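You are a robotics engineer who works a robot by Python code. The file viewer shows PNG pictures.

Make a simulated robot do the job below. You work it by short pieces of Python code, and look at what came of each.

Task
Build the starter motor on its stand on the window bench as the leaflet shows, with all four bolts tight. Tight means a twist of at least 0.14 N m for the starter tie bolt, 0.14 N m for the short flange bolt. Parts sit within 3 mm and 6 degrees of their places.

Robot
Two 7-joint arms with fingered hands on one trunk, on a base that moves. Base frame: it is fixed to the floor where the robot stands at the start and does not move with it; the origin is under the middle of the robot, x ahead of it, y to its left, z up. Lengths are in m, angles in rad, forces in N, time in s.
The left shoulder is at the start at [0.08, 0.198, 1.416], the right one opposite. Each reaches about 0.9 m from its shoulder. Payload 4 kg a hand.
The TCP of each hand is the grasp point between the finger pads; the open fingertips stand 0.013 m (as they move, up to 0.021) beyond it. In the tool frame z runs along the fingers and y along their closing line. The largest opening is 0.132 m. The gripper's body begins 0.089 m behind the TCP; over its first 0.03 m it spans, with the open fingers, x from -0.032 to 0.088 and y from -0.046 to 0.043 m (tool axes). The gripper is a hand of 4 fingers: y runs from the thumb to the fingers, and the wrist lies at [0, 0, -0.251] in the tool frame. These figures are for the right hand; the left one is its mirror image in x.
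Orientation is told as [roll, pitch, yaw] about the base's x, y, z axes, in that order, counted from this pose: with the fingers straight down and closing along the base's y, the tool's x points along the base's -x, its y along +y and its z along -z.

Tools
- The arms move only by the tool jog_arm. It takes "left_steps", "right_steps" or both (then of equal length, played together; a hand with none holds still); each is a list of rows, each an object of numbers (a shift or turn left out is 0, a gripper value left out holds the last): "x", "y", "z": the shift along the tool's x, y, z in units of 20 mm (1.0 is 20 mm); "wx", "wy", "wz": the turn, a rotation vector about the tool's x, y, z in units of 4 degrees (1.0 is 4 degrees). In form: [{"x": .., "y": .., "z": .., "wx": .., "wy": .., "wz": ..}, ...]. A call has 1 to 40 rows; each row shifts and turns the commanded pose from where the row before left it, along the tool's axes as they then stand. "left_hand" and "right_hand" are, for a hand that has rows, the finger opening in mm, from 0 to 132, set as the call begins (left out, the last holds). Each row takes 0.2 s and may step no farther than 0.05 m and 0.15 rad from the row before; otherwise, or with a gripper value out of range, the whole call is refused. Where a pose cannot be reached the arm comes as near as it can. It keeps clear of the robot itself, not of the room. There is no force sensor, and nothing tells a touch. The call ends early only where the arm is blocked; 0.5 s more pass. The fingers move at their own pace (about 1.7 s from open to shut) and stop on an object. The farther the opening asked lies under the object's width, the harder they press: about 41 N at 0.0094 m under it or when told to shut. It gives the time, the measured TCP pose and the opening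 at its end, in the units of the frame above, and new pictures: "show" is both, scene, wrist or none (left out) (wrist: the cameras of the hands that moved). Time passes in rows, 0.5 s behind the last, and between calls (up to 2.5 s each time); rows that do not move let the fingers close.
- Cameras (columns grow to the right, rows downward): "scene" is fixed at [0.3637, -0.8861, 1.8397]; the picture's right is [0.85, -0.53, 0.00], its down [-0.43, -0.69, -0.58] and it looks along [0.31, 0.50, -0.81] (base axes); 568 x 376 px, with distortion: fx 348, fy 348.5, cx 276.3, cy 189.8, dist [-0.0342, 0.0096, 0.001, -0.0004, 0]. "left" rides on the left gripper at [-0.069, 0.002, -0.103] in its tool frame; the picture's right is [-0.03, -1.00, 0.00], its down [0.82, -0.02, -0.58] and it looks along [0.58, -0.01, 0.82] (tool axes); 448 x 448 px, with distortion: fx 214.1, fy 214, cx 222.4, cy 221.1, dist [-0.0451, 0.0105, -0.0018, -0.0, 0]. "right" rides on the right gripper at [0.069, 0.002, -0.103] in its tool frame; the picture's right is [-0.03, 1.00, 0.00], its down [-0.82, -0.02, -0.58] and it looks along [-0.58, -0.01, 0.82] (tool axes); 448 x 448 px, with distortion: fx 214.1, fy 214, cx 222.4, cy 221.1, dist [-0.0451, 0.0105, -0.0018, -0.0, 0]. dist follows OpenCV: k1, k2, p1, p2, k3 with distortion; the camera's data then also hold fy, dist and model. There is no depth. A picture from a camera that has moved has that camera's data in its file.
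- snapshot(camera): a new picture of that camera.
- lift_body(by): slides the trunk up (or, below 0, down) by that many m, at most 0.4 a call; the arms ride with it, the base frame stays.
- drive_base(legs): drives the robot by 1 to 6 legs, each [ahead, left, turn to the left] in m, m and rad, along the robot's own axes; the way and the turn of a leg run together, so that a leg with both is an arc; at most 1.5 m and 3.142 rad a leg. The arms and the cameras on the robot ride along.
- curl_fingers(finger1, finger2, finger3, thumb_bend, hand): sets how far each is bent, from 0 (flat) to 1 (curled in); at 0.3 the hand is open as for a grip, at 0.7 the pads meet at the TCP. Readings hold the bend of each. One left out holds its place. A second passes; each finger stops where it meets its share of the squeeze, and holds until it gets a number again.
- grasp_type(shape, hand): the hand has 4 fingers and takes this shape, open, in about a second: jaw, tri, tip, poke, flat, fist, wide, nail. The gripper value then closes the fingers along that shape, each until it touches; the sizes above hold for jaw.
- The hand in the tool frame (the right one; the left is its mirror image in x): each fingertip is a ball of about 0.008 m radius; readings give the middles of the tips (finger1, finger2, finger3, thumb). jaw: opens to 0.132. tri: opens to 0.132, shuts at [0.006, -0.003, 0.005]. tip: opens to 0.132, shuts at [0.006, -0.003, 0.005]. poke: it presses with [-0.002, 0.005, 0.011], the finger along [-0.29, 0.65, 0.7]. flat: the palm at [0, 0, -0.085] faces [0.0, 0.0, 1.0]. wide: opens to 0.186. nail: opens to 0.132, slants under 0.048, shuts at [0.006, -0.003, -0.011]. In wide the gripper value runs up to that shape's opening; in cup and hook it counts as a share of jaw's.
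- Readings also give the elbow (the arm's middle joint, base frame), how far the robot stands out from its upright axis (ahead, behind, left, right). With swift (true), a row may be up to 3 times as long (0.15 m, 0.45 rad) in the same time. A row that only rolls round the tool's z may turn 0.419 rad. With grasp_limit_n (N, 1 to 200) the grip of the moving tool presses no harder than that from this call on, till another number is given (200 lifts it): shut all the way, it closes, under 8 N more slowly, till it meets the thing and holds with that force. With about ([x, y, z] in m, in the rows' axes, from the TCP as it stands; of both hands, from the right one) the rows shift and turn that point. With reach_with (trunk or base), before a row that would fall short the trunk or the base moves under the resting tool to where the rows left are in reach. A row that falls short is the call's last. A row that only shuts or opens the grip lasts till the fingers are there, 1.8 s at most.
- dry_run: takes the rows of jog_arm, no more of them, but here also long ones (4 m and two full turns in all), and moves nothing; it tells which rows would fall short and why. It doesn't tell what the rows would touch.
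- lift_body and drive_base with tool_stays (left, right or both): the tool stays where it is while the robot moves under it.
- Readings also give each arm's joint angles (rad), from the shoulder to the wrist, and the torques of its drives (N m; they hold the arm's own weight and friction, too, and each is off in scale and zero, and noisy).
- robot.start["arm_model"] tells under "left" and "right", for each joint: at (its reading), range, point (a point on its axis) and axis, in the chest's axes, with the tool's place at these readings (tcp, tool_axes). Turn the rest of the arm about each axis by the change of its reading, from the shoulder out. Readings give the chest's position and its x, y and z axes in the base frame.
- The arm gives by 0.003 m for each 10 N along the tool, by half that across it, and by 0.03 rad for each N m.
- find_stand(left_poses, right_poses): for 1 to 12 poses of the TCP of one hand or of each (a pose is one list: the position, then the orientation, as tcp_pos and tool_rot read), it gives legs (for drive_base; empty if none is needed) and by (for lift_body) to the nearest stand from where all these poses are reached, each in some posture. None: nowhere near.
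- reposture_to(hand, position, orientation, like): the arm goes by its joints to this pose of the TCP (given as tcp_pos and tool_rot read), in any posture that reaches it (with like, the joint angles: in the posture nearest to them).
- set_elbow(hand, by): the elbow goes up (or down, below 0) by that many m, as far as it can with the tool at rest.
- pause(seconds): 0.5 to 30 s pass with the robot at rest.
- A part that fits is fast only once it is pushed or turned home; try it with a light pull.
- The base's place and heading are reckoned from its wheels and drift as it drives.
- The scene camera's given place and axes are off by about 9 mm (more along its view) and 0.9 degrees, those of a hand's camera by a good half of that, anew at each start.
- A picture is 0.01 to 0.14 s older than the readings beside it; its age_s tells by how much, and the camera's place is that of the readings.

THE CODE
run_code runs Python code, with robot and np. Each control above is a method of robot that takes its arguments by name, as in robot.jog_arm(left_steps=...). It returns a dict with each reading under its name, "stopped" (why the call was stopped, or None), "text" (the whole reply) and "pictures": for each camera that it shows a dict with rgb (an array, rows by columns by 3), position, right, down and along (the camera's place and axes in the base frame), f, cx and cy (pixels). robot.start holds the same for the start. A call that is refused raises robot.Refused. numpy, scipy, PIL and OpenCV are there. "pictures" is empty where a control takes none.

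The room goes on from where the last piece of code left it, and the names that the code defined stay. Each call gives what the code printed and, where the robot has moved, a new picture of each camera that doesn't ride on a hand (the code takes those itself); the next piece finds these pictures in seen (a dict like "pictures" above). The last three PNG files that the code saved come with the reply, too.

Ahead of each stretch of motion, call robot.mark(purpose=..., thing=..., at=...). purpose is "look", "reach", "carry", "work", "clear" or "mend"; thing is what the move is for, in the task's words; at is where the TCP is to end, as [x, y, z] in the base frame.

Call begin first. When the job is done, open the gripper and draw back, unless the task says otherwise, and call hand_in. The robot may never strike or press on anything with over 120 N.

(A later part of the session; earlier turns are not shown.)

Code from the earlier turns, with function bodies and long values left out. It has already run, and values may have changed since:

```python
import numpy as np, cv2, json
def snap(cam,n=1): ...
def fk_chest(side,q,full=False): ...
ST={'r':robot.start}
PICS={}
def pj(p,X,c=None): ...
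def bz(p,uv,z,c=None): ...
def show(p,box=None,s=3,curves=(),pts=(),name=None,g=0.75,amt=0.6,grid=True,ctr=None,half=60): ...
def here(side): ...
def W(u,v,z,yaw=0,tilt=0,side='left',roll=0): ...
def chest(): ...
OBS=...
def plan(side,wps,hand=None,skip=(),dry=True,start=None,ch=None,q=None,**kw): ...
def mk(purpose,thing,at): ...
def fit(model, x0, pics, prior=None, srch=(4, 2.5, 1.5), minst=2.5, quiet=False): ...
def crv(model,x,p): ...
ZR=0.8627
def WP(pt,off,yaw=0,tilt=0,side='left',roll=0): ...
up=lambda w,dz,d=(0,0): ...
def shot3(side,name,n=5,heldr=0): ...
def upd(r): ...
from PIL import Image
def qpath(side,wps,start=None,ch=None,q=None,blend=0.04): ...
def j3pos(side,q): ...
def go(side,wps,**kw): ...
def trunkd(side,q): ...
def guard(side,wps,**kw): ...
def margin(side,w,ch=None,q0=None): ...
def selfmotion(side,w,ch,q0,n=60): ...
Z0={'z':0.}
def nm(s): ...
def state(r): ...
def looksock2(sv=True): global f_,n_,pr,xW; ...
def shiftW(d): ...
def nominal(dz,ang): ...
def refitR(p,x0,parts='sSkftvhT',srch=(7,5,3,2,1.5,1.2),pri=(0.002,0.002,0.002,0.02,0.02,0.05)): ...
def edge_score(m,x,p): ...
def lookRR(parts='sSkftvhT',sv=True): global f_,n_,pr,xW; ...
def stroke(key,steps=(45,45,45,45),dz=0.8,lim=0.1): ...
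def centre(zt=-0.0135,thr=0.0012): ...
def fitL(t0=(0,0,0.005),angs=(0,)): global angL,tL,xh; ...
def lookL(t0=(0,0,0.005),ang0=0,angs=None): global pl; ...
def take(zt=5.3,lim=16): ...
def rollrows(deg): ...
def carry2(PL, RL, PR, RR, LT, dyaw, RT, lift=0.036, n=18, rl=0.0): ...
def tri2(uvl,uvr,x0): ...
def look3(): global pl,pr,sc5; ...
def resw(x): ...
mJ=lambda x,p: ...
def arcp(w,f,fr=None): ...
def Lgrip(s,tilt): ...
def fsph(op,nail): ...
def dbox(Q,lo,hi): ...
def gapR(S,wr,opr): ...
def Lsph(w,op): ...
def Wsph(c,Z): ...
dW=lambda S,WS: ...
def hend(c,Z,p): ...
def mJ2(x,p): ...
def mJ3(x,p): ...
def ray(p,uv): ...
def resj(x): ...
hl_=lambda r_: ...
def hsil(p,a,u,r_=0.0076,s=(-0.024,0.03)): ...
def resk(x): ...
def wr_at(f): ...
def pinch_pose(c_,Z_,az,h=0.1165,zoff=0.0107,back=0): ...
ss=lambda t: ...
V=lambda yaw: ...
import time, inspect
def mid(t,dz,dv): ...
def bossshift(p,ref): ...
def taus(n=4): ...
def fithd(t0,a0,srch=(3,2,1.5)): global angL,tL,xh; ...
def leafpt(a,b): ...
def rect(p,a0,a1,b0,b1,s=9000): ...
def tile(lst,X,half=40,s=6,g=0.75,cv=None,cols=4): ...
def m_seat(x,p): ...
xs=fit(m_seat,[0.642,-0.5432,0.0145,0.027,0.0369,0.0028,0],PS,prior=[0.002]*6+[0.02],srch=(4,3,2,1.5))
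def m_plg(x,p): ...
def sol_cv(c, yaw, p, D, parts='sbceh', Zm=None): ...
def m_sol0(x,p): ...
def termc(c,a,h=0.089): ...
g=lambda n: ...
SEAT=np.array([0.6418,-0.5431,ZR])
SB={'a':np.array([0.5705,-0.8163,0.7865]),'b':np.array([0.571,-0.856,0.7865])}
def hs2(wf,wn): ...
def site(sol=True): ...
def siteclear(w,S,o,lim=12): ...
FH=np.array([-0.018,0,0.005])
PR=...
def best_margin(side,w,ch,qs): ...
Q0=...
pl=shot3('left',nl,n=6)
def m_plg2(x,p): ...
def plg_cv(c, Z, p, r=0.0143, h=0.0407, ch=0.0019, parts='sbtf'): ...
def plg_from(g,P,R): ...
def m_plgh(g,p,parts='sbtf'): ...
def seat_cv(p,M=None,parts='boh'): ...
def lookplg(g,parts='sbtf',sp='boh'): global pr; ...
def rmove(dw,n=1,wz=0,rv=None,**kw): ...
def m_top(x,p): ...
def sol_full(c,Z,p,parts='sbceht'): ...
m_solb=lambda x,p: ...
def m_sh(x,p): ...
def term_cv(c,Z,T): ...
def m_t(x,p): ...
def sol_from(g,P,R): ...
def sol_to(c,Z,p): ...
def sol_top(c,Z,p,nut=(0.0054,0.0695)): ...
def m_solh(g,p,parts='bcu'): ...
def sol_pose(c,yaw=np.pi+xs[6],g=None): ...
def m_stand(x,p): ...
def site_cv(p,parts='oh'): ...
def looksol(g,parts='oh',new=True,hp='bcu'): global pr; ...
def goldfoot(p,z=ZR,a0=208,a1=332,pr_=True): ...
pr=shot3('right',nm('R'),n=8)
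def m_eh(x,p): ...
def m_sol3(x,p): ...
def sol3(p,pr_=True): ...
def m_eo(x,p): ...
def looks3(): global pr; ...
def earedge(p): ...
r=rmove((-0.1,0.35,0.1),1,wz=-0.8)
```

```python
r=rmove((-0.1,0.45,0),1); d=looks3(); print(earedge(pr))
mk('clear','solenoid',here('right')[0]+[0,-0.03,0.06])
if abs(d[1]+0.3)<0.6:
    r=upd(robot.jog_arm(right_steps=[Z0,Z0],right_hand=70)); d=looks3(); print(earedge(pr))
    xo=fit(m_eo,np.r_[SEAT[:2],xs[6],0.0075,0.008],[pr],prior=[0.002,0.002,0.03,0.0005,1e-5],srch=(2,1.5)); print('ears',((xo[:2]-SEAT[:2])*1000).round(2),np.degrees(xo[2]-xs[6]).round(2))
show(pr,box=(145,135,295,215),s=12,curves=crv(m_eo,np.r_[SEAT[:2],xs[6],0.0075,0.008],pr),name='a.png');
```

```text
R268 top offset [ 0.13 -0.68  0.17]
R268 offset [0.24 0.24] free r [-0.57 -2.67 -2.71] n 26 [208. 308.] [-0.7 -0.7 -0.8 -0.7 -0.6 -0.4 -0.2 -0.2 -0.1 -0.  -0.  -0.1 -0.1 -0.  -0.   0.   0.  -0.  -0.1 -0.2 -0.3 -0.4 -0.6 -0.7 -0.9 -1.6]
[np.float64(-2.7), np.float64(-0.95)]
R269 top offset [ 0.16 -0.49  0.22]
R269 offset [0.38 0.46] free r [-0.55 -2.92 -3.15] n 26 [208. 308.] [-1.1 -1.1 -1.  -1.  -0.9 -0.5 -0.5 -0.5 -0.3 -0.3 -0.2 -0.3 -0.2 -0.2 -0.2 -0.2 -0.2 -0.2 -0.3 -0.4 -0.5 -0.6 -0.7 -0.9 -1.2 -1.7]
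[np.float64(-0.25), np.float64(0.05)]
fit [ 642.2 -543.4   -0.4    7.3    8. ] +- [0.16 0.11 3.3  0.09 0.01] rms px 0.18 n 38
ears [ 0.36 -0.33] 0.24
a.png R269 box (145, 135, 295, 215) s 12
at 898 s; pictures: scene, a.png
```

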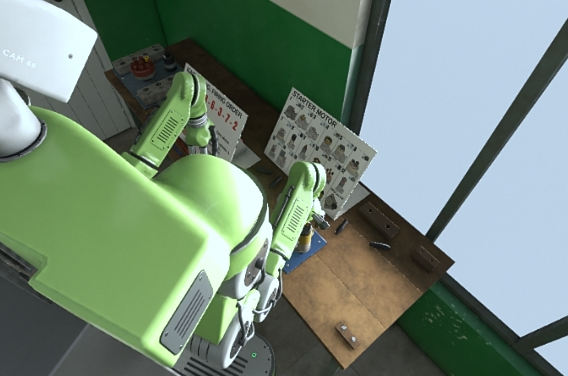

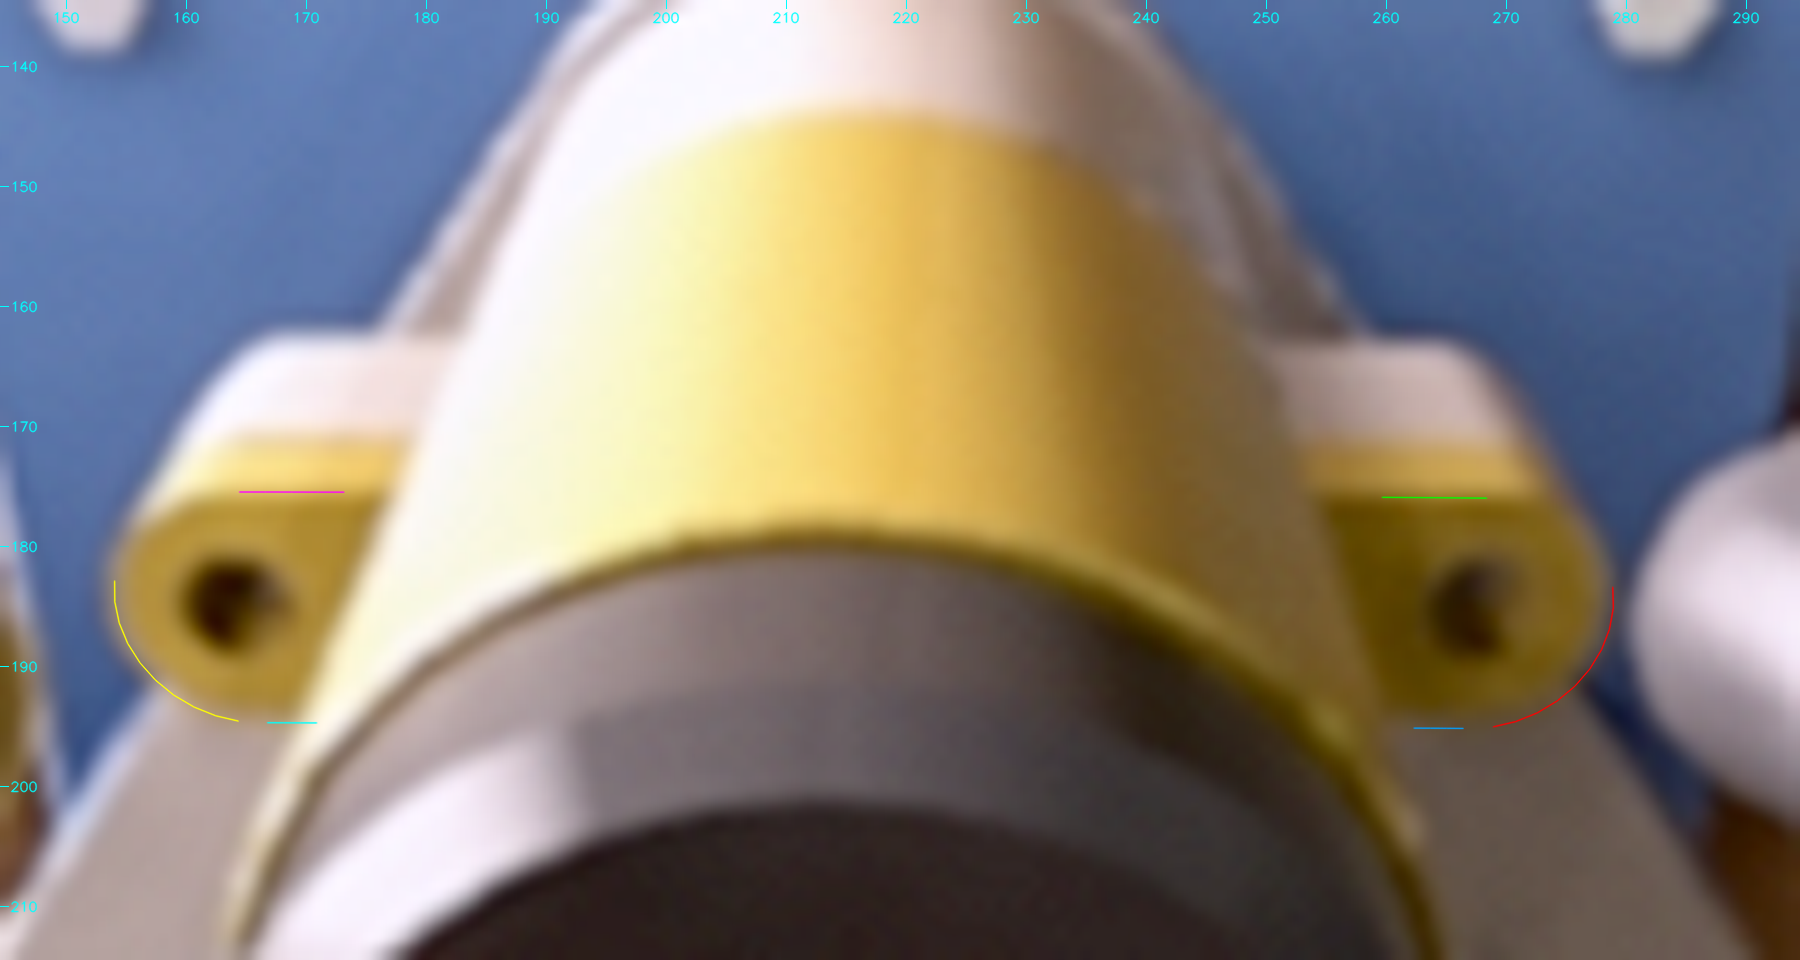

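```python
EAR={'n':np.array([0.6052,-0.5434,ZR+0.008]),'f':np.array([0.6792,-0.5435,ZR+0.008])}
OBS.pop('plunger',None); OBS['solenoid']=('cyl',SEAT[0],SEAT[1],0.0275,ZR+0.087); OBS['se1']=('cyl',SEAT[0]-0.037,SEAT[1],0.008,ZR+0.008); OBS['se2']=('cyl',SEAT[0]+0.037,SEAT[1],0.008,ZR+0.008)
OBS['block']=('box',np.array([0.571,-0.836,0.764]),np.eye(3),np.array([0.015,0.04,0.004]))
gB=WP(SB['b']-[0,0,0.0075],FH,45,14,'right'); hvB=up(gB,0.028)
P,R=here('right')
rw=[(P+[0,-0.05,0.012],R),W(0.61,-0.72,0.90,68,6,'right'),up(hvB,0.025,(0.008,0.025)),hvB]
plan('right',rw,hand=70,blend=0.03); print(guard('right',rw))
mk('reach','short flange bolt',gB[0])
r=go('right',rw,v=0.035,blend=0.03,ramp=3,post=1)
pr=shot3('right',nm('R'),n=8); show(pr,box=(130,130,330,330),s=6,pts=[SB['a'],SB['b']],name='a.png');
lookL(t0=(0,0,0.0034),angs=(-2,)); fithd((0,0,0.0034),-2)
```

```text
right 12 rows; every row is in reach | close: {('hand', 'motor'): (0.014, 0), ('hand', 'solenoid'): (0.007, 1)} of 37 | ik 0.0002 [ 1.33 -0.48  0.63  1.37  0.83 -1.86 -2.64]
0.062
Traceback (most recent call last):
  File "code827", line 9, in <module>
    r=go('right',rw,v=0.035,blend=0.03,ramp=3,post=1)
  File "code289", line 6, in go
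    bodyguard(side,wps,kw.get('blend',0.04),kw.get('start')); return _go(side,wps,**kw)
    ~~~~~~~~~^^^^^^^^^^^^^^^^^^^^^^^^^^^^^^^^^^^^^^^^^^^^^^^
  File "code371", line 5, in bodyguard
    if X.min()<min(0.08,x0-0.002): raise Halt('guard: %s upper arm would near the trunk: %.3f'%(side,X.min()))
                                   ^^^^^^^^^^^^^^^^^^^^^^^^^^^^^^^^^^^^^^^^^^^^^^^^^^^^^^^^^^^^^^^^^^^^^^^^^^^
Halt: guard: right upper arm would near the trunk: 0.062
at 898 s; pictures: scene
```

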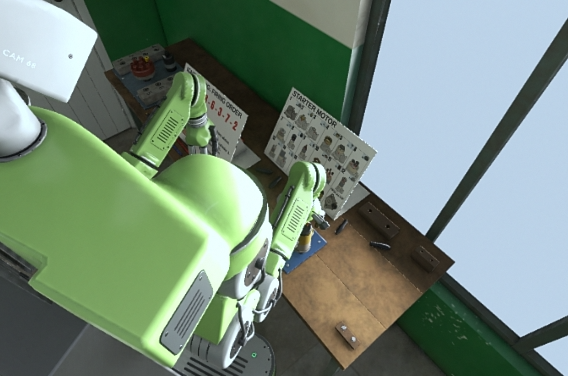

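```python
Q=qpath('right',rw+[gB],blend=0.03); print(np.round([trunkd('right',q) for q in Q],3)); print(Q[::6].round(2)); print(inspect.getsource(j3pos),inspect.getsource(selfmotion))
ch=chest()
for n,w in (('gB',gB),('gB0',WP(SB['b']-[0,0,0.0075],FH,-45,14,'right')),('in',PR['in']),('pa',PR['pa']),('if',PR['if'])):
    m=margin('right',w,ch,np.array(Q0['pb' if n[0]=='g' else n])); print(n,m,trunkd('right',m[1]))
```

```text
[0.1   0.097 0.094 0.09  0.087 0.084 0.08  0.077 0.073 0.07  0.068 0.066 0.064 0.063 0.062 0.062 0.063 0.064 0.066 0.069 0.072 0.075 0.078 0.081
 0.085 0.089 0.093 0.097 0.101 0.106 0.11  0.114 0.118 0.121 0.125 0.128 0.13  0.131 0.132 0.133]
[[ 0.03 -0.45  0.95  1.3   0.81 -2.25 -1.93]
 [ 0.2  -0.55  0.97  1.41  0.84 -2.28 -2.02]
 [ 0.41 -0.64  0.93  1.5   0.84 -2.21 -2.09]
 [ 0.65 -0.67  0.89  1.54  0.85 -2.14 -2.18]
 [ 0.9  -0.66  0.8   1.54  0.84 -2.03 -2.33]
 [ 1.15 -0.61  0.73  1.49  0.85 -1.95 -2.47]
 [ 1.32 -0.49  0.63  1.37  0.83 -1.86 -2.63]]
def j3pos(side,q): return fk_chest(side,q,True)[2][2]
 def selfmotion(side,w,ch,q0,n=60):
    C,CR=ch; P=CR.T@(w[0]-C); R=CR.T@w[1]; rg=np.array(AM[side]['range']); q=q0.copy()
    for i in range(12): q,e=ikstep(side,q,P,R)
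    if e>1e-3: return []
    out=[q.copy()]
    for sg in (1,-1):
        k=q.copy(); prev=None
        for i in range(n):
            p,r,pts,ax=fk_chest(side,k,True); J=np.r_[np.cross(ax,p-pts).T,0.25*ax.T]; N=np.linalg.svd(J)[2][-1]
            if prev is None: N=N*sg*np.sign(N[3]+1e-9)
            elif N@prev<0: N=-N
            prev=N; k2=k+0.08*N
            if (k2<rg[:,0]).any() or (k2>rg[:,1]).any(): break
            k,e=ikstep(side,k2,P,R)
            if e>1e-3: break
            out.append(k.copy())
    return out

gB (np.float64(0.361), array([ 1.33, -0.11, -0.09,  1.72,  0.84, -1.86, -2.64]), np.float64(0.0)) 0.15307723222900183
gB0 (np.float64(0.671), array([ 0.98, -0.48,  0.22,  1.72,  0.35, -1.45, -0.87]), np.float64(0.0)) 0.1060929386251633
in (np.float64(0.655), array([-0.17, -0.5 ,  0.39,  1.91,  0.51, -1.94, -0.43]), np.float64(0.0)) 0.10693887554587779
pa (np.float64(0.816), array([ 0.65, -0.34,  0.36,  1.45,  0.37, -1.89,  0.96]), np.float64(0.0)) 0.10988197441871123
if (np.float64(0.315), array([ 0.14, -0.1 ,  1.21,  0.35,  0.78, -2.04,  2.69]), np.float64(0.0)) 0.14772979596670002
at 898 s; pictures: none, as the robot has not moved
```

```python
for rw in ([(P+[0.002,-0.05,0.004],R),W(0.665,-0.71,0.865,70,2,'right'),W(0.615,-0.835,0.83,50,9,'right'),hvB],[(P+[0.002,-0.05,0.004],R),W(0.68,-0.70,0.86,70,0,'right'),W(0.63,-0.83,0.825,50,7,'right'),hvB]):
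    Q=qpath('right',rw+[gB],blend=0.04); print(np.round([trunkd('right',q) for q in Q],3)); plan('right',rw,hand=70,blend=0.04)
S=selfmotion('right',here('right'),chest(),np.array(ST['r']['right_joint angles']),14)
for q in S[::3]: print(q.round(2),round(trunkd('right',q),3),(fk_chest('right',q,True)[2][3]@chest()[1].T+chest()[0]).round(3))
```

```text
[0.1   0.097 0.095 0.092 0.09  0.089 0.087 0.087 0.086 0.086 0.086 0.087 0.087 0.089 0.09  0.091 0.092 0.092 0.093 0.093 0.094 0.094 0.095 0.096
 0.097 0.099 0.101 0.103 0.105 0.108 0.11  0.112 0.115 0.117 0.12  0.122 0.125 0.128 0.131 0.132 0.133]
right 12 rows; every row is in reach | close: {('hand', 'motor'): (0.014, 0), ('hand', 'solenoid'): (0.007, 1)} of 39 | ik 0.0002 [ 1.33 -0.49  0.64  1.36  0.83 -1.85 -2.65]
[0.1   0.097 0.095 0.093 0.091 0.09  0.089 0.089 0.09  0.091 0.092 0.093 0.094 0.096 0.098 0.099 0.101 0.101 0.102 0.102 0.101 0.101 0.101 0.101
 0.101 0.102 0.103 0.105 0.106 0.108 0.109 0.111 0.112 0.114 0.116 0.118 0.12  0.122 0.125 0.128 0.131 0.132 0.133]
right 12 rows; every row is in reach | close: {('hand', 'motor'): (0.014, 0), ('hand', 'solenoid'): (0.007, 1)} of 40 | ik 0.0003 [ 1.33 -0.49  0.64  1.36  0.83 -1.85 -2.65]
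[ 0.01 -0.43  0.94  1.29  0.8  -2.24 -1.91] 0.103 [ 0.368 -0.677  1.133]
[ 0.01 -0.35  0.78  1.41  0.85 -2.32 -1.86] 0.113 [ 0.369 -0.676  1.119]
[ 0.01 -0.27  0.62  1.53  0.9  -2.39 -1.81] 0.124 [ 0.371 -0.675  1.107]
[ 0.01 -0.18  0.45  1.64  0.95 -2.46 -1.77] 0.136 [ 0.373 -0.674  1.097]
[ 0.01 -0.09  0.28  1.76  0.99 -2.51 -1.72] 0.149 [ 0.375 -0.673  1.089]
[ 0.01 -0.46  0.99  1.24  0.79 -2.22 -1.93] 0.1 [ 0.367 -0.677  1.138]
[ 0.01 -0.53  1.14  1.11  0.74 -2.14 -1.98] 0.092 [ 0.366 -0.677  1.153]
[ 0.01 -0.6   1.29  0.97  0.69 -2.05 -2.03] 0.086 [ 0.366 -0.678  1.17 ]
[ 0.01 -0.66  1.44  0.83  0.64 -1.97 -2.07] 0.081 [ 0.367 -0.677  1.188]
[ 0.01 -0.7   1.58  0.67  0.6  -1.88 -2.12] 0.078 [ 0.369 -0.676  1.207]
at 898 s; pictures: scene
```

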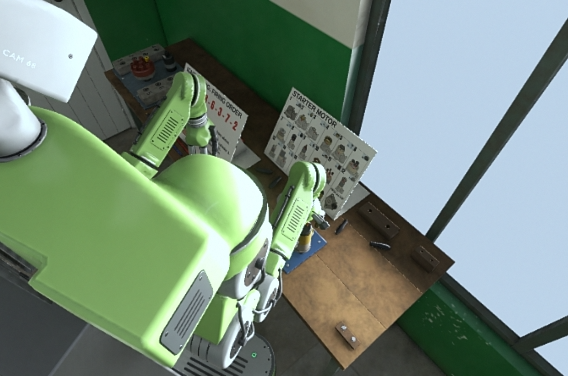

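```python
rw=[(P+[0.002,-0.05,0.004],R),W(0.67,-0.71,0.865,70,2,'right'),W(0.618,-0.835,0.83,50,9,'right'),hvB]
mk('reach','short flange bolt',gB[0])
r=go('right',rw,v=0.035,blend=0.04,ramp=3,post=1)
pr=shot3('right',nm('R'),n=8); show(pr,box=(130,130,330,330),s=6,pts=[SB['a'],SB['b']],name='a.png');
lookL(t0=(0,0,0.0034),angs=(-2,)); fithd((0,0,0.0034),-2)
inN=WP(EAR['n']+[0,0,0.0235],FH,6,14,'right')
rw2=[up(gB,0.03),W(0.60,-0.76,0.85,35,14,'right'),W(0.585,-0.62,0.895,15,14,'right'),inN]
print(np.round([trunkd('right',q) for q in qpath('right',rw2)],3))
```

```text
right 15 rows; at [ 0.5567 -0.8701  0.8056] err mm [-1.1 -0.8 -1.9] deg [ 0.14 -0.04  0.12] grip 0.0704 q [1.339, -0.501, 0.66, 1.347, 0.834, -1.854, -2.651] t 901.2
a.png R270 box (130, 130, 330, 330) s 6
L329 handle [2.2 0.1 4.4] turn -1.4 world [ 0.5224 -0.2252  1.0465] -50.2 score 394
[-0.6  1.   2.8] -2.7 [ 0.5199 -0.2235  1.0482] -49.0 405
[0.128 0.125 0.121 0.118 0.114 0.11  0.105 0.101 0.097 0.092 0.088 0.083 0.078 0.073 0.068 0.062 0.057 0.052 0.047 0.042 0.037 0.034 0.032 0.032
 0.035 0.039 0.045 0.051 0.057 0.064 0.07  0.076 0.081 0.087 0.092]
at 901 s; pictures: scene, a.png
```

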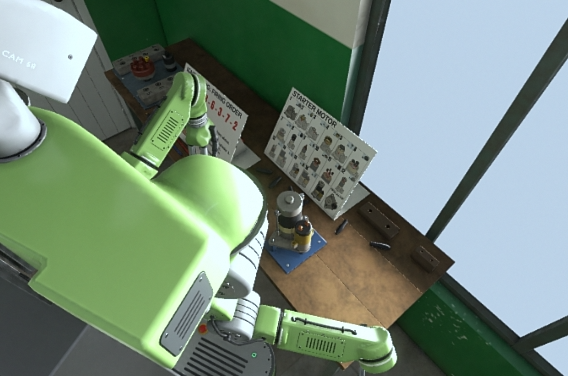

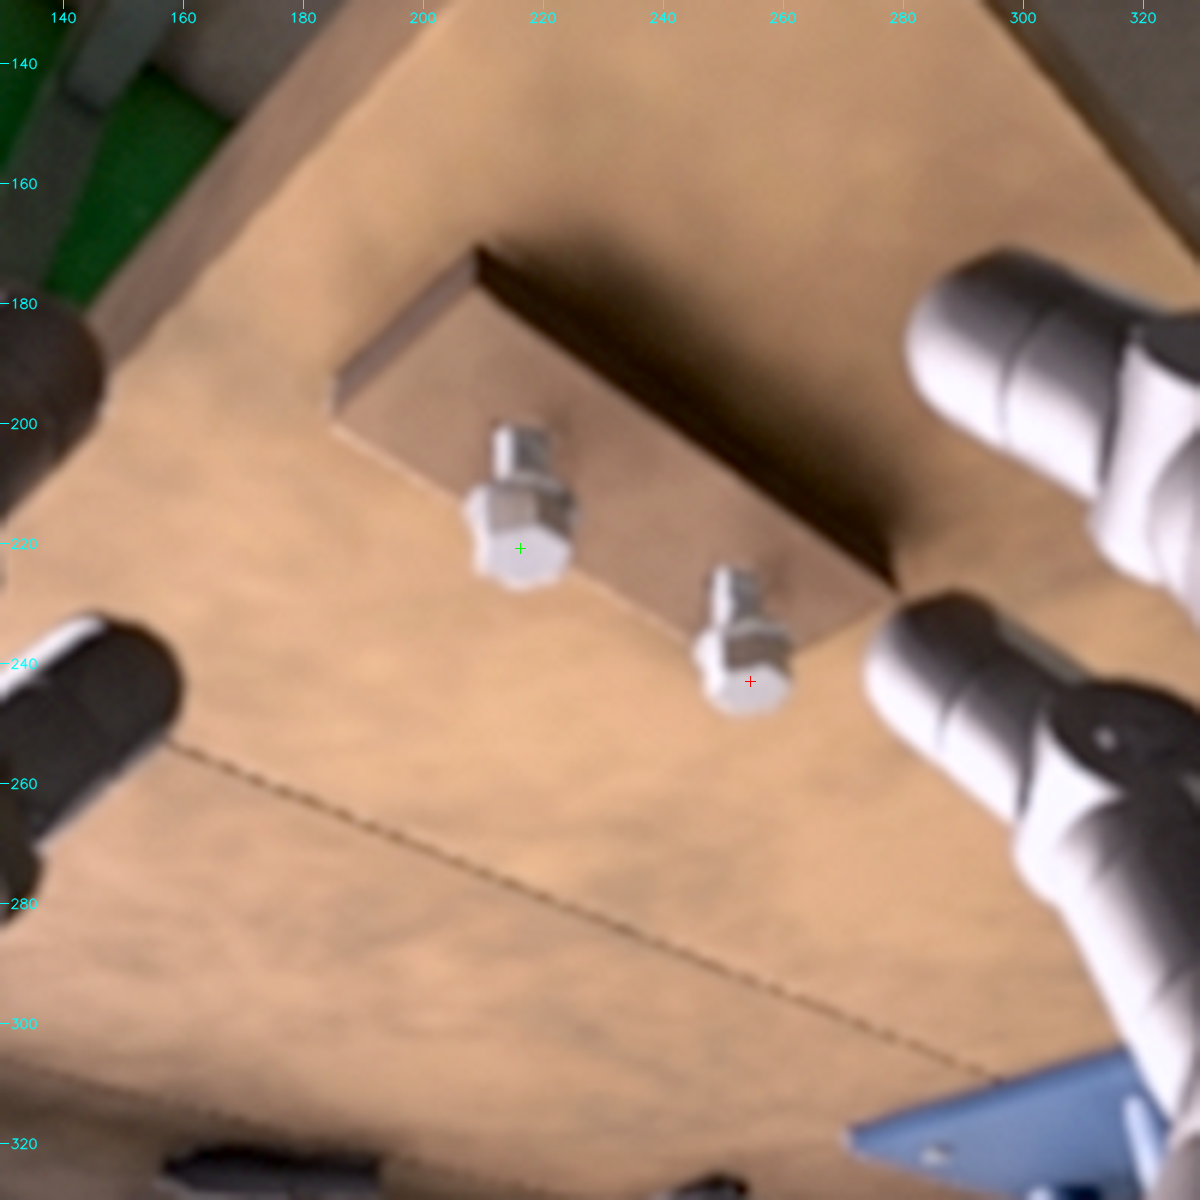

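```python
state(ST['r']); print(ST['r']['left_grip_width'],ST['r']['left_bend'])
Image.fromarray(np.hstack([show(PICS['L328'],s=2),show(pl,s=2)])).save('b.png')
```

```text
tau7 0.07 j7 -0.717 finger twist -1.3 tips y [ 14.3  13.5 -13.5 -12.7] z [5.1 5.4 4.2 5.2]
0.0104 [0.67, 0.67, 0.67, 0.67]
at 901 s; pictures: b.png
```

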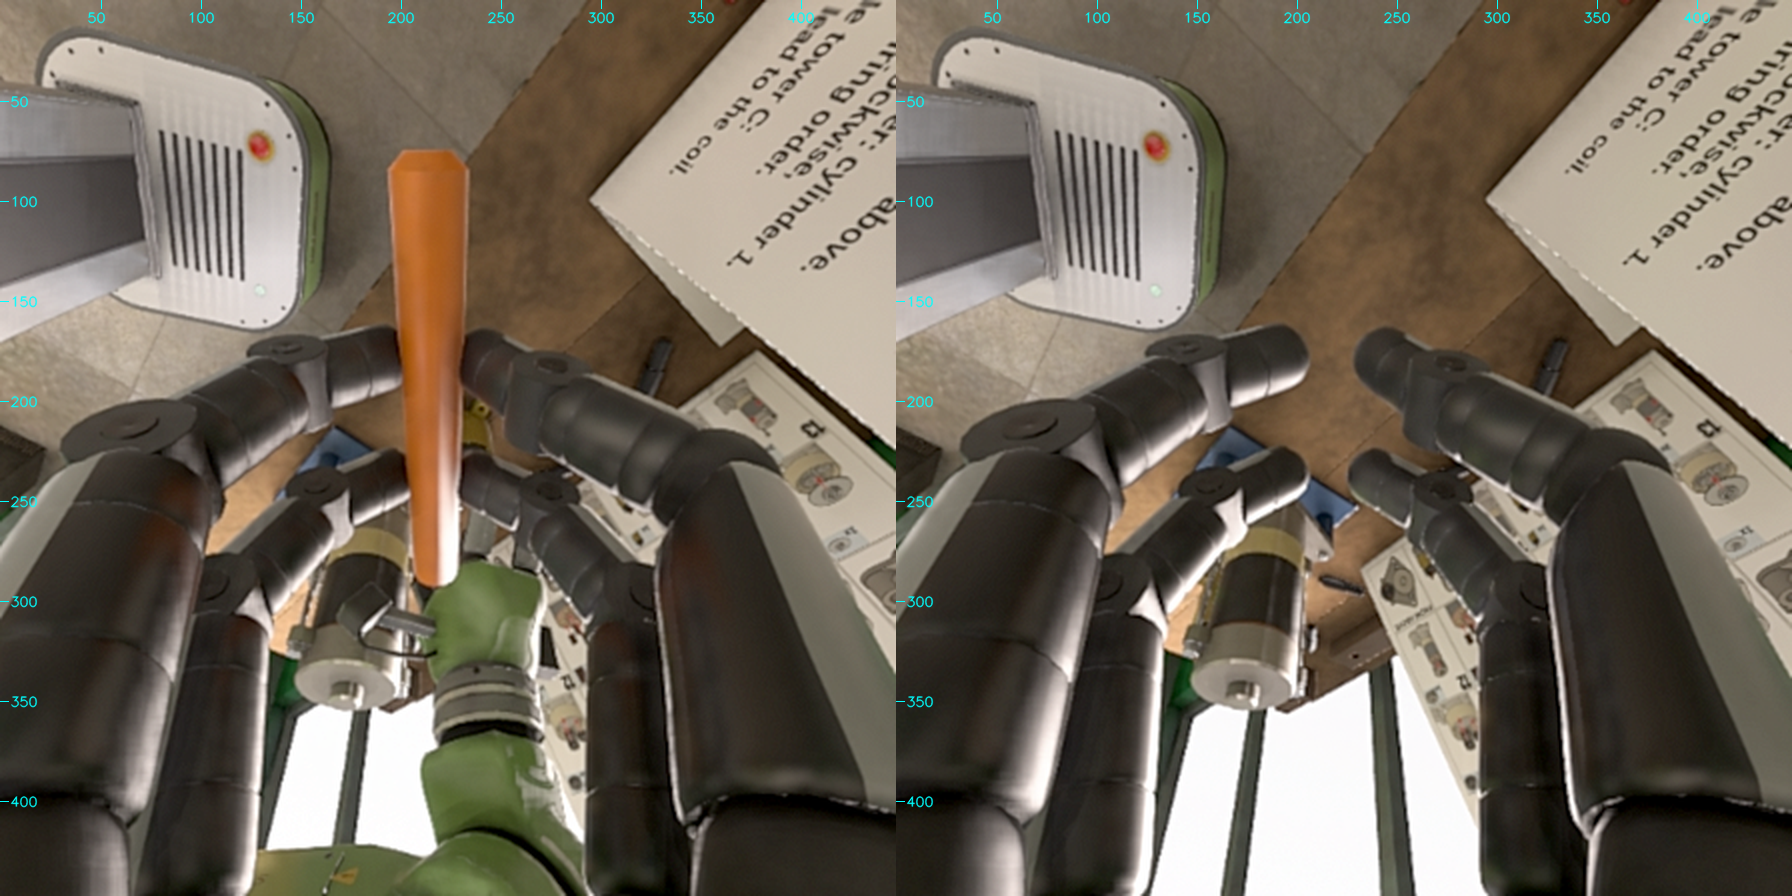

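```python
sc=snap('scene',16); sc['side']='scene'; sc['name']='S'
show(sc,box=(120,60,400,376),s=4,g=0.7,name='a.png'); show(pl,s=4,g=0.6,name='b.png'); show(pr,s=3,g=0.6,name='c.png'); print(ST['r']['left_joint torques'])
```

```text
a.png S box (120, 60, 400, 376) s 4
b.png L329 box (0, 0, 448, 448) s 4
c.png R270 box (0, 0, 448, 448) s 3
[-0.07, 10.31, 13.53, 4.44, -0.12, -0.11, 0.07]
at 901 s; pictures: a.png, b.png, c.png
```

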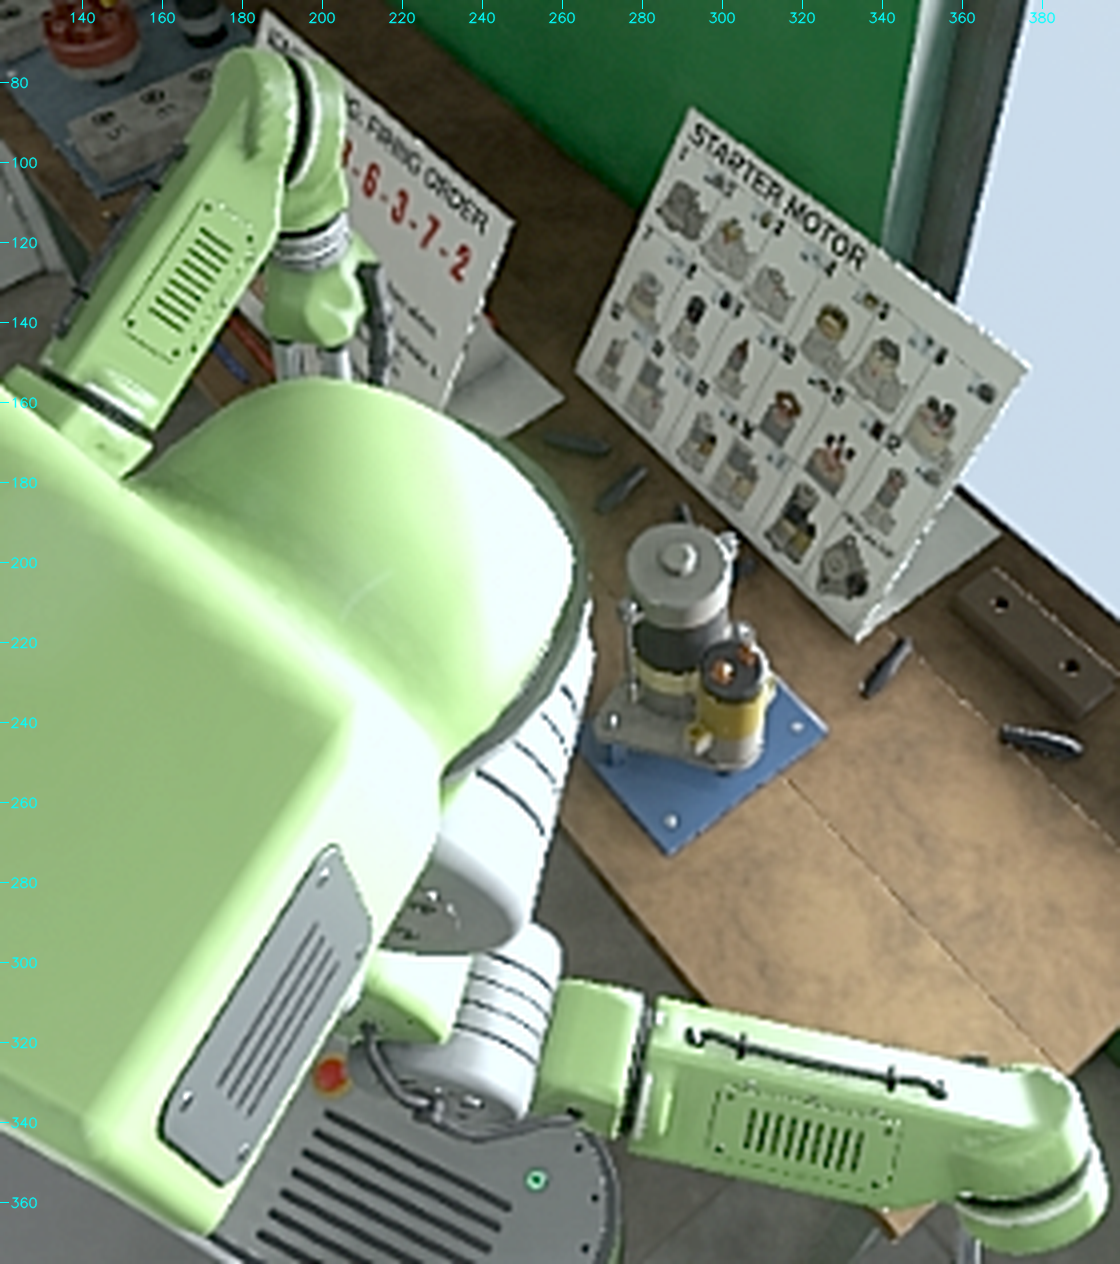

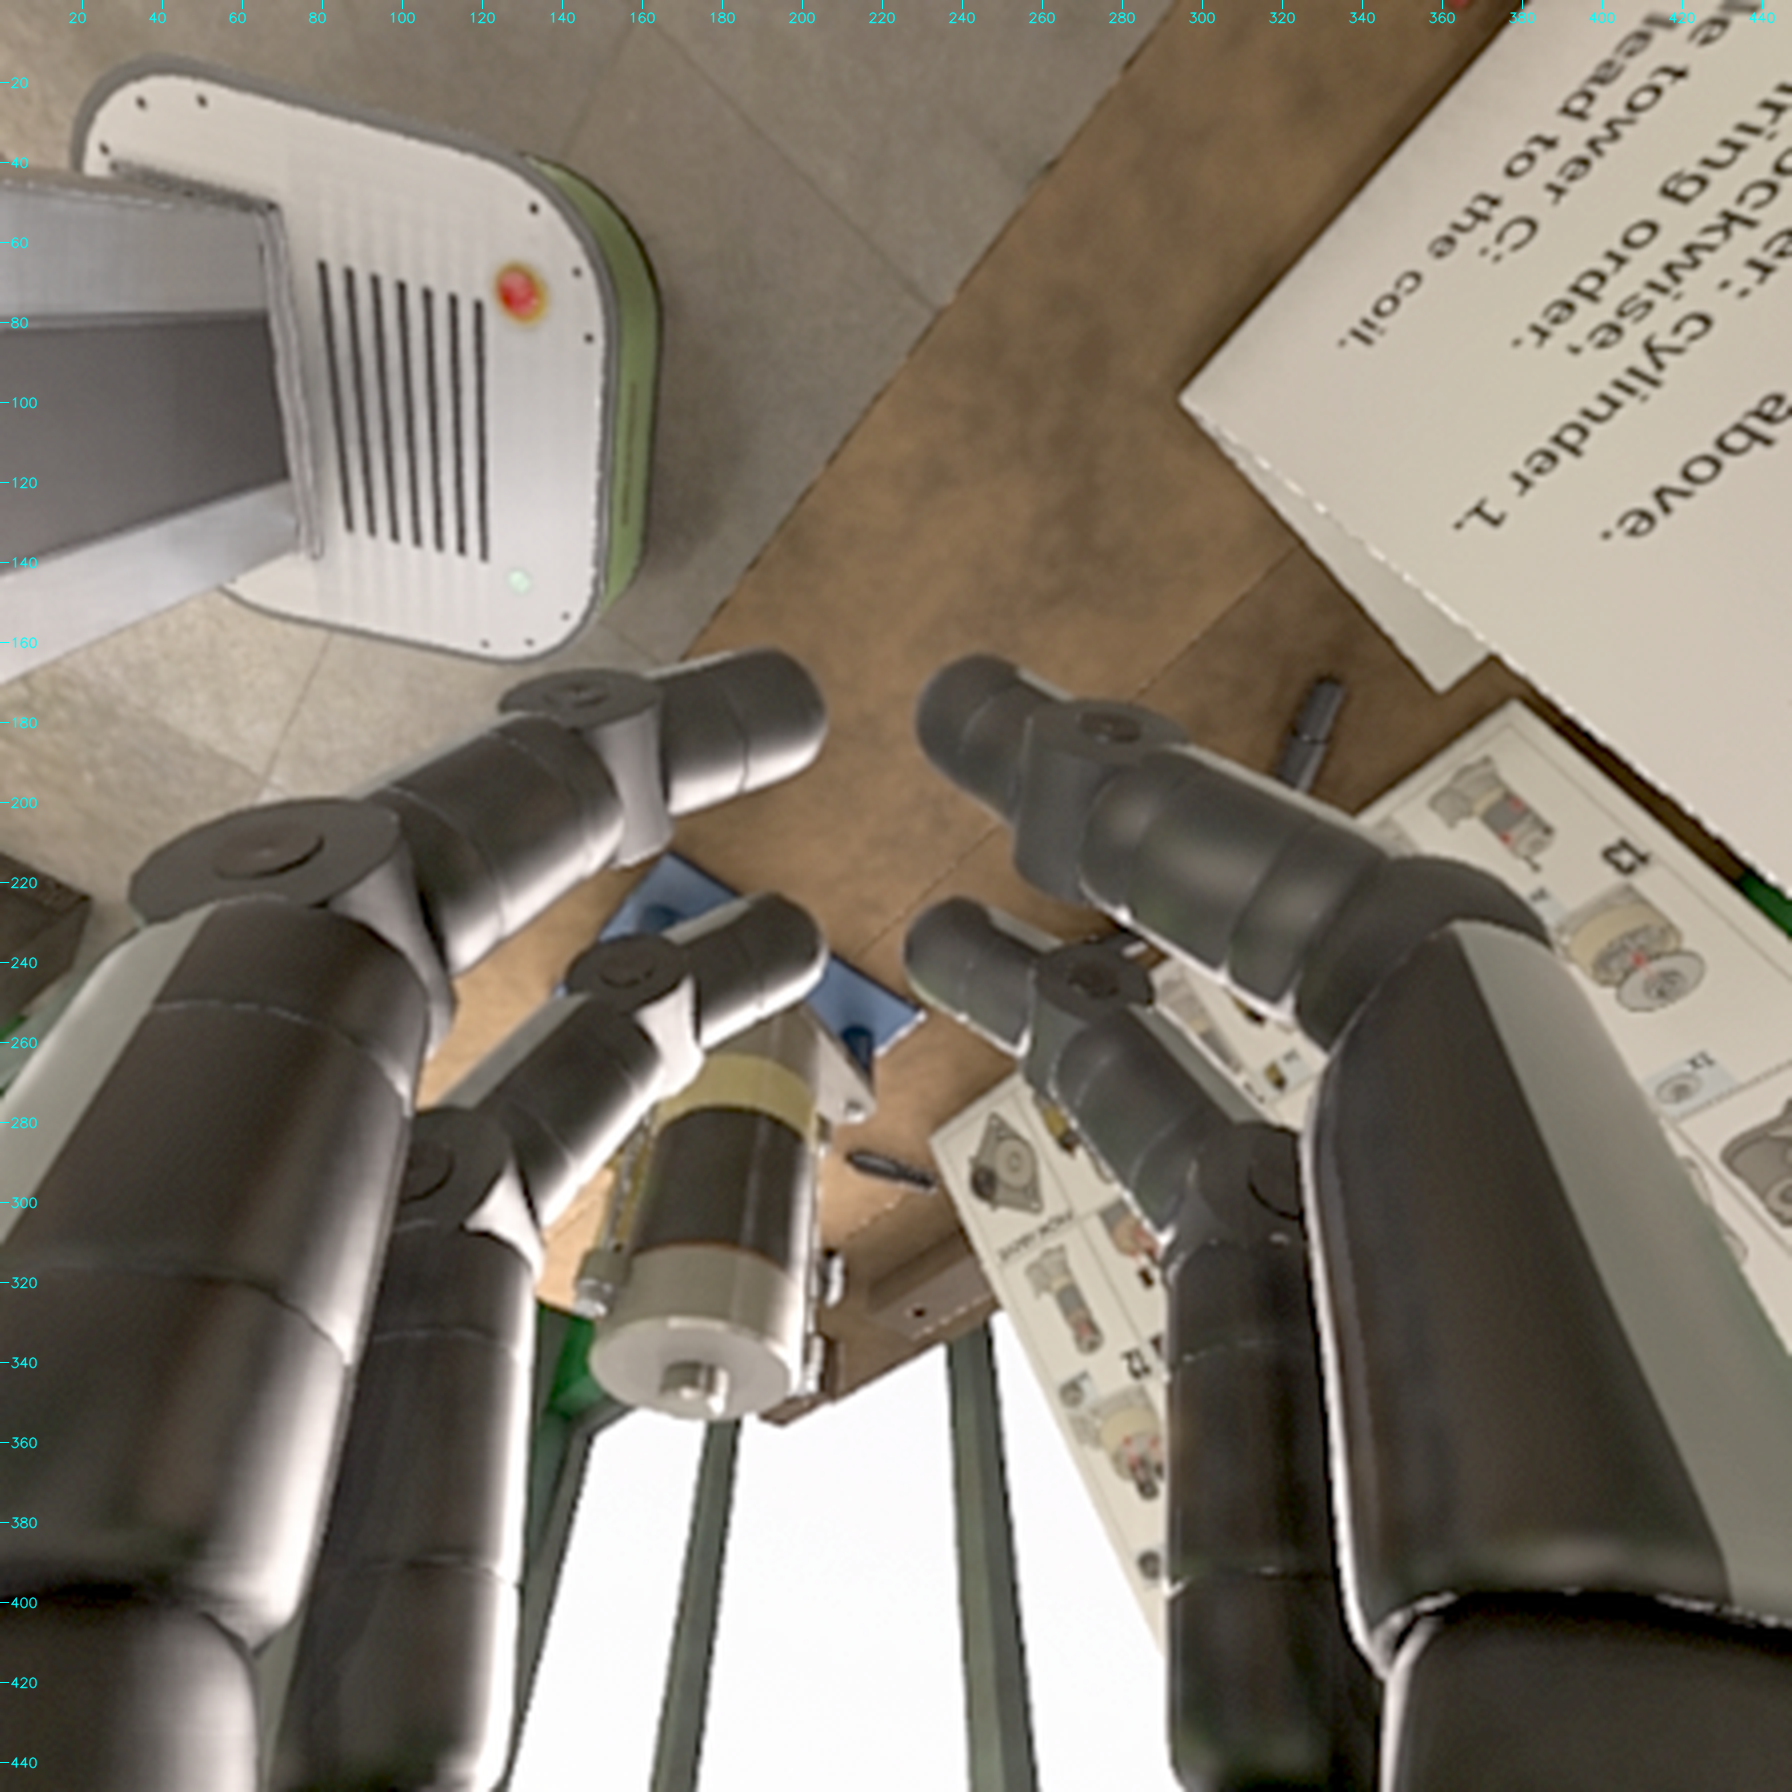

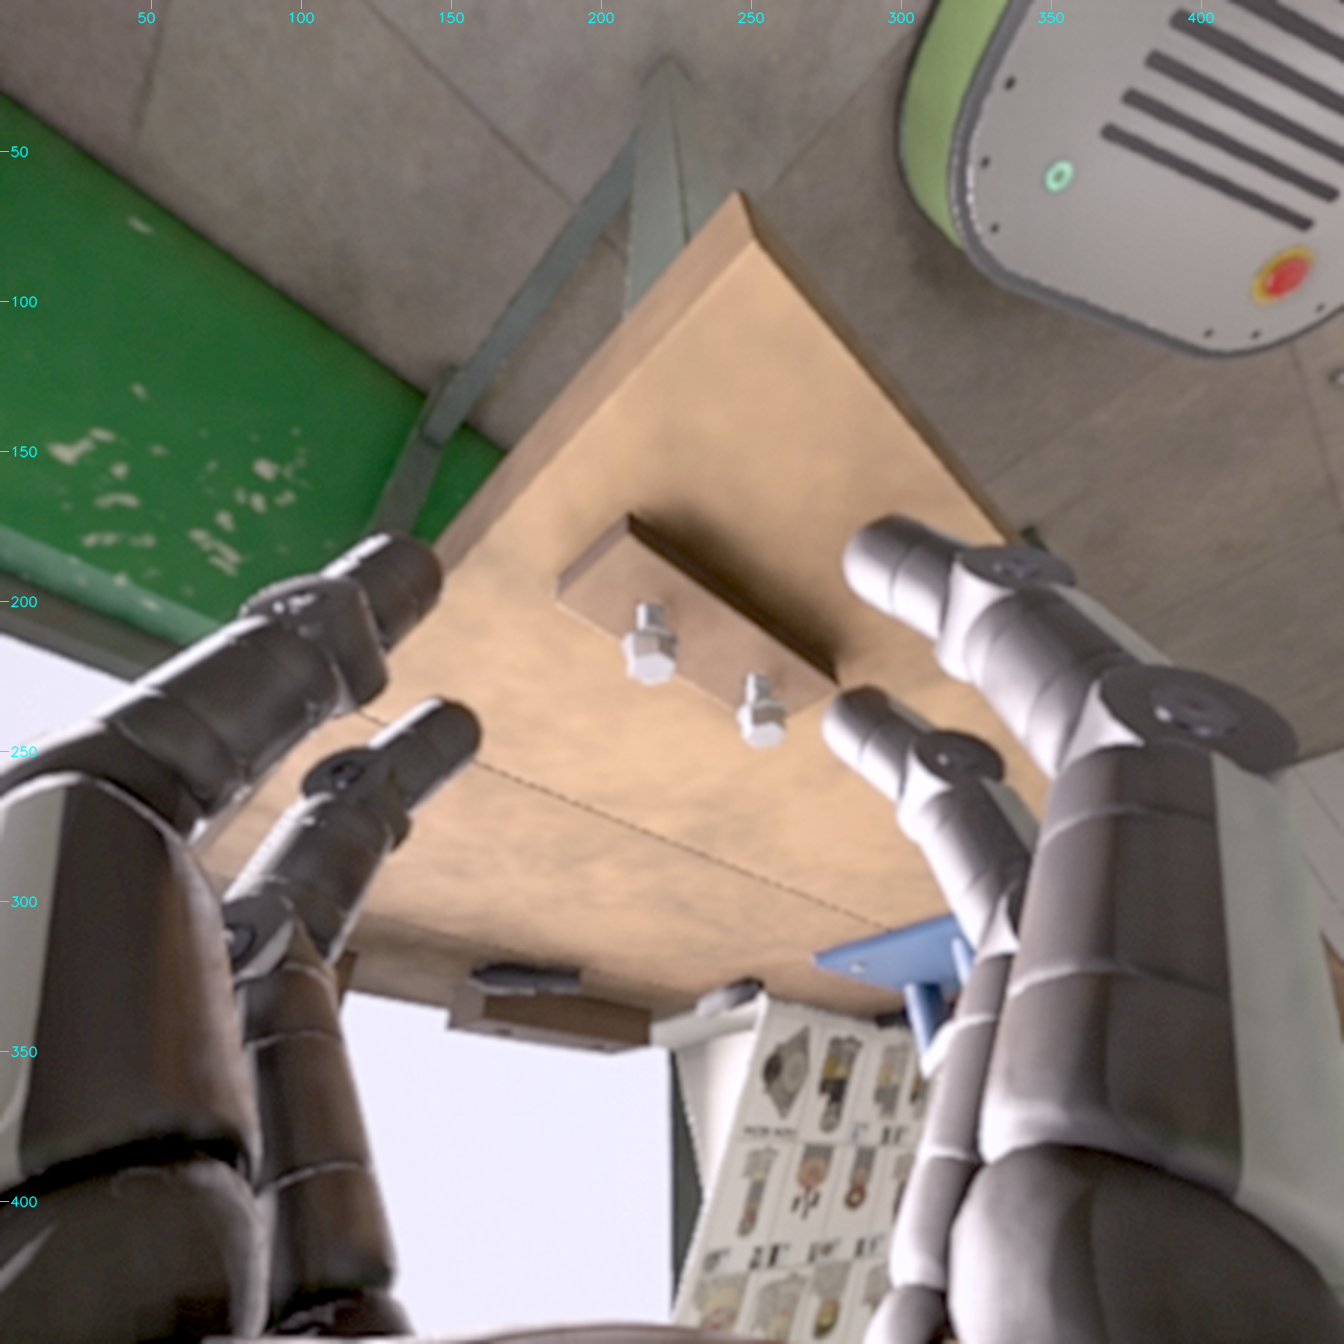

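```python
print(bz(pr,(445,125),0.008))
X=np.array([0.522,-0.222,0.95])
for n in ['R%d'%i for i in range(249,271)]: print(n,PICS[n]['t'],pj(PICS[n],X)[0].round(),pj(PICS[n],np.array([0.522,-0.222,0.77]))[0].round(),pj(PICS[n],bz(pr,(445,125),0.008))[0].round())
show(pr,box=(400,95,448,155),s=14,g=0.7,name='a.png');
```

```text
[0.1149 0.0484 0.008 ]
R249 868.7 [ 54578. -15311.] [446.  10.] [403. -84.]
R250 870.5 [50531. -2126.] [608. -51.] [ 430. -113.]
R251 872.5 [50535. -2031.] [611. -51.] [ 430. -112.]
R252 874.4 [52360. -7869.] [500.  -6.] [416. -99.]
R253 879.5 [314. 405.] [286. 298.] [319. 209.]
R254 880.4 [311. 407.] [283. 300.] [317. 210.]
R255 881.7 [313. 416.] [284. 303.] [318. 211.]
R256 883.0 [317. 431.] [286. 311.] [319. 212.]
R257 883.8 [317. 431.] [286. 310.] [319. 212.]
R258 884.7 [319. 433.] [287. 311.] [319. 212.]
R259 886.2 [319. 434.] [287. 311.] [319. 212.]
R260 887.5 [319. 434.] [287. 311.] [319. 212.]
R261 888.2 [317. 434.] [286. 311.] [319. 212.]
R262 889.8 [318. 434.] [286. 312.] [319. 212.]
R263 891.7 [318. 434.] [286. 312.] [319. 212.]
R264 892.9 [316. 435.] [285. 312.] [318. 213.]
R265 894.3 [314. 434.] [283. 312.] [317. 214.]
R266 895.2 [314. 434.] [283. 311.] [316. 213.]
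R267 895.9 [309. 433.] [280. 312.] [314. 214.]
R268 896.5 [309. 434.] [280. 312.] [314. 215.]
R269 897.7 [309. 434.] [280. 312.] [315. 215.]
R270 901.2 [516. 446.] [439. 328.] [445. 125.]
a.png R270 box (400, 95, 448, 155) s 14
at 901 s; pictures: a.png
```

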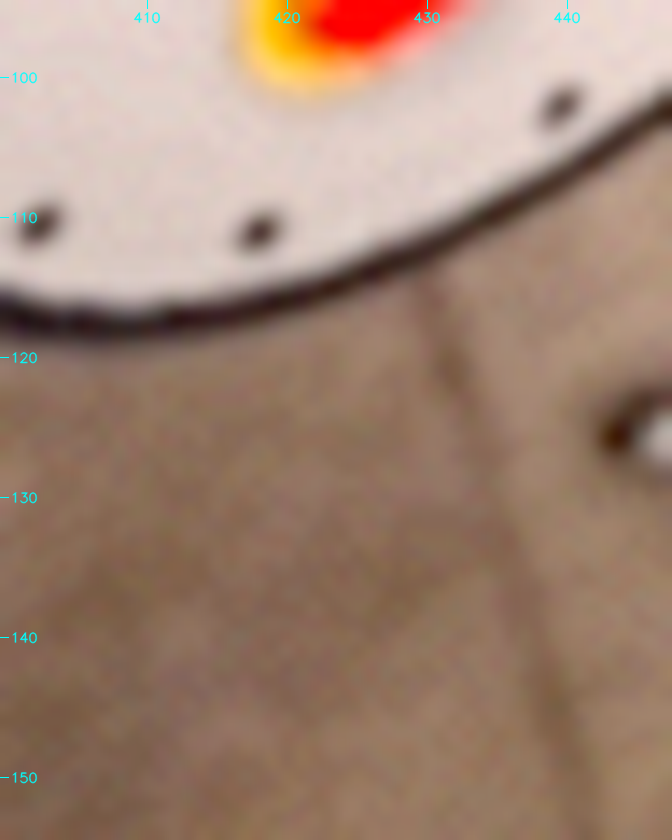

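```python
ims=[]
for n in ('R244','R248','R253','R255','R258','R260','R263','R269'):
    p=PICS[n]; im=show(p,box=(228,228,448,448),s=2,g=0.7,curves=[np.array([[0.522,-0.222,0.856],[0.522,-0.222,1.05]])]); cv2.putText(im,'%s %.0f'%(n,p['t']),(40,430),0,0.7,(255,255,0),2); ims.append(im)
Image.fromarray(np.vstack([np.hstack(ims[:4]),np.hstack(ims[4:])])).save('a.png')
```

```text
at 901 s; pictures: a.png
```

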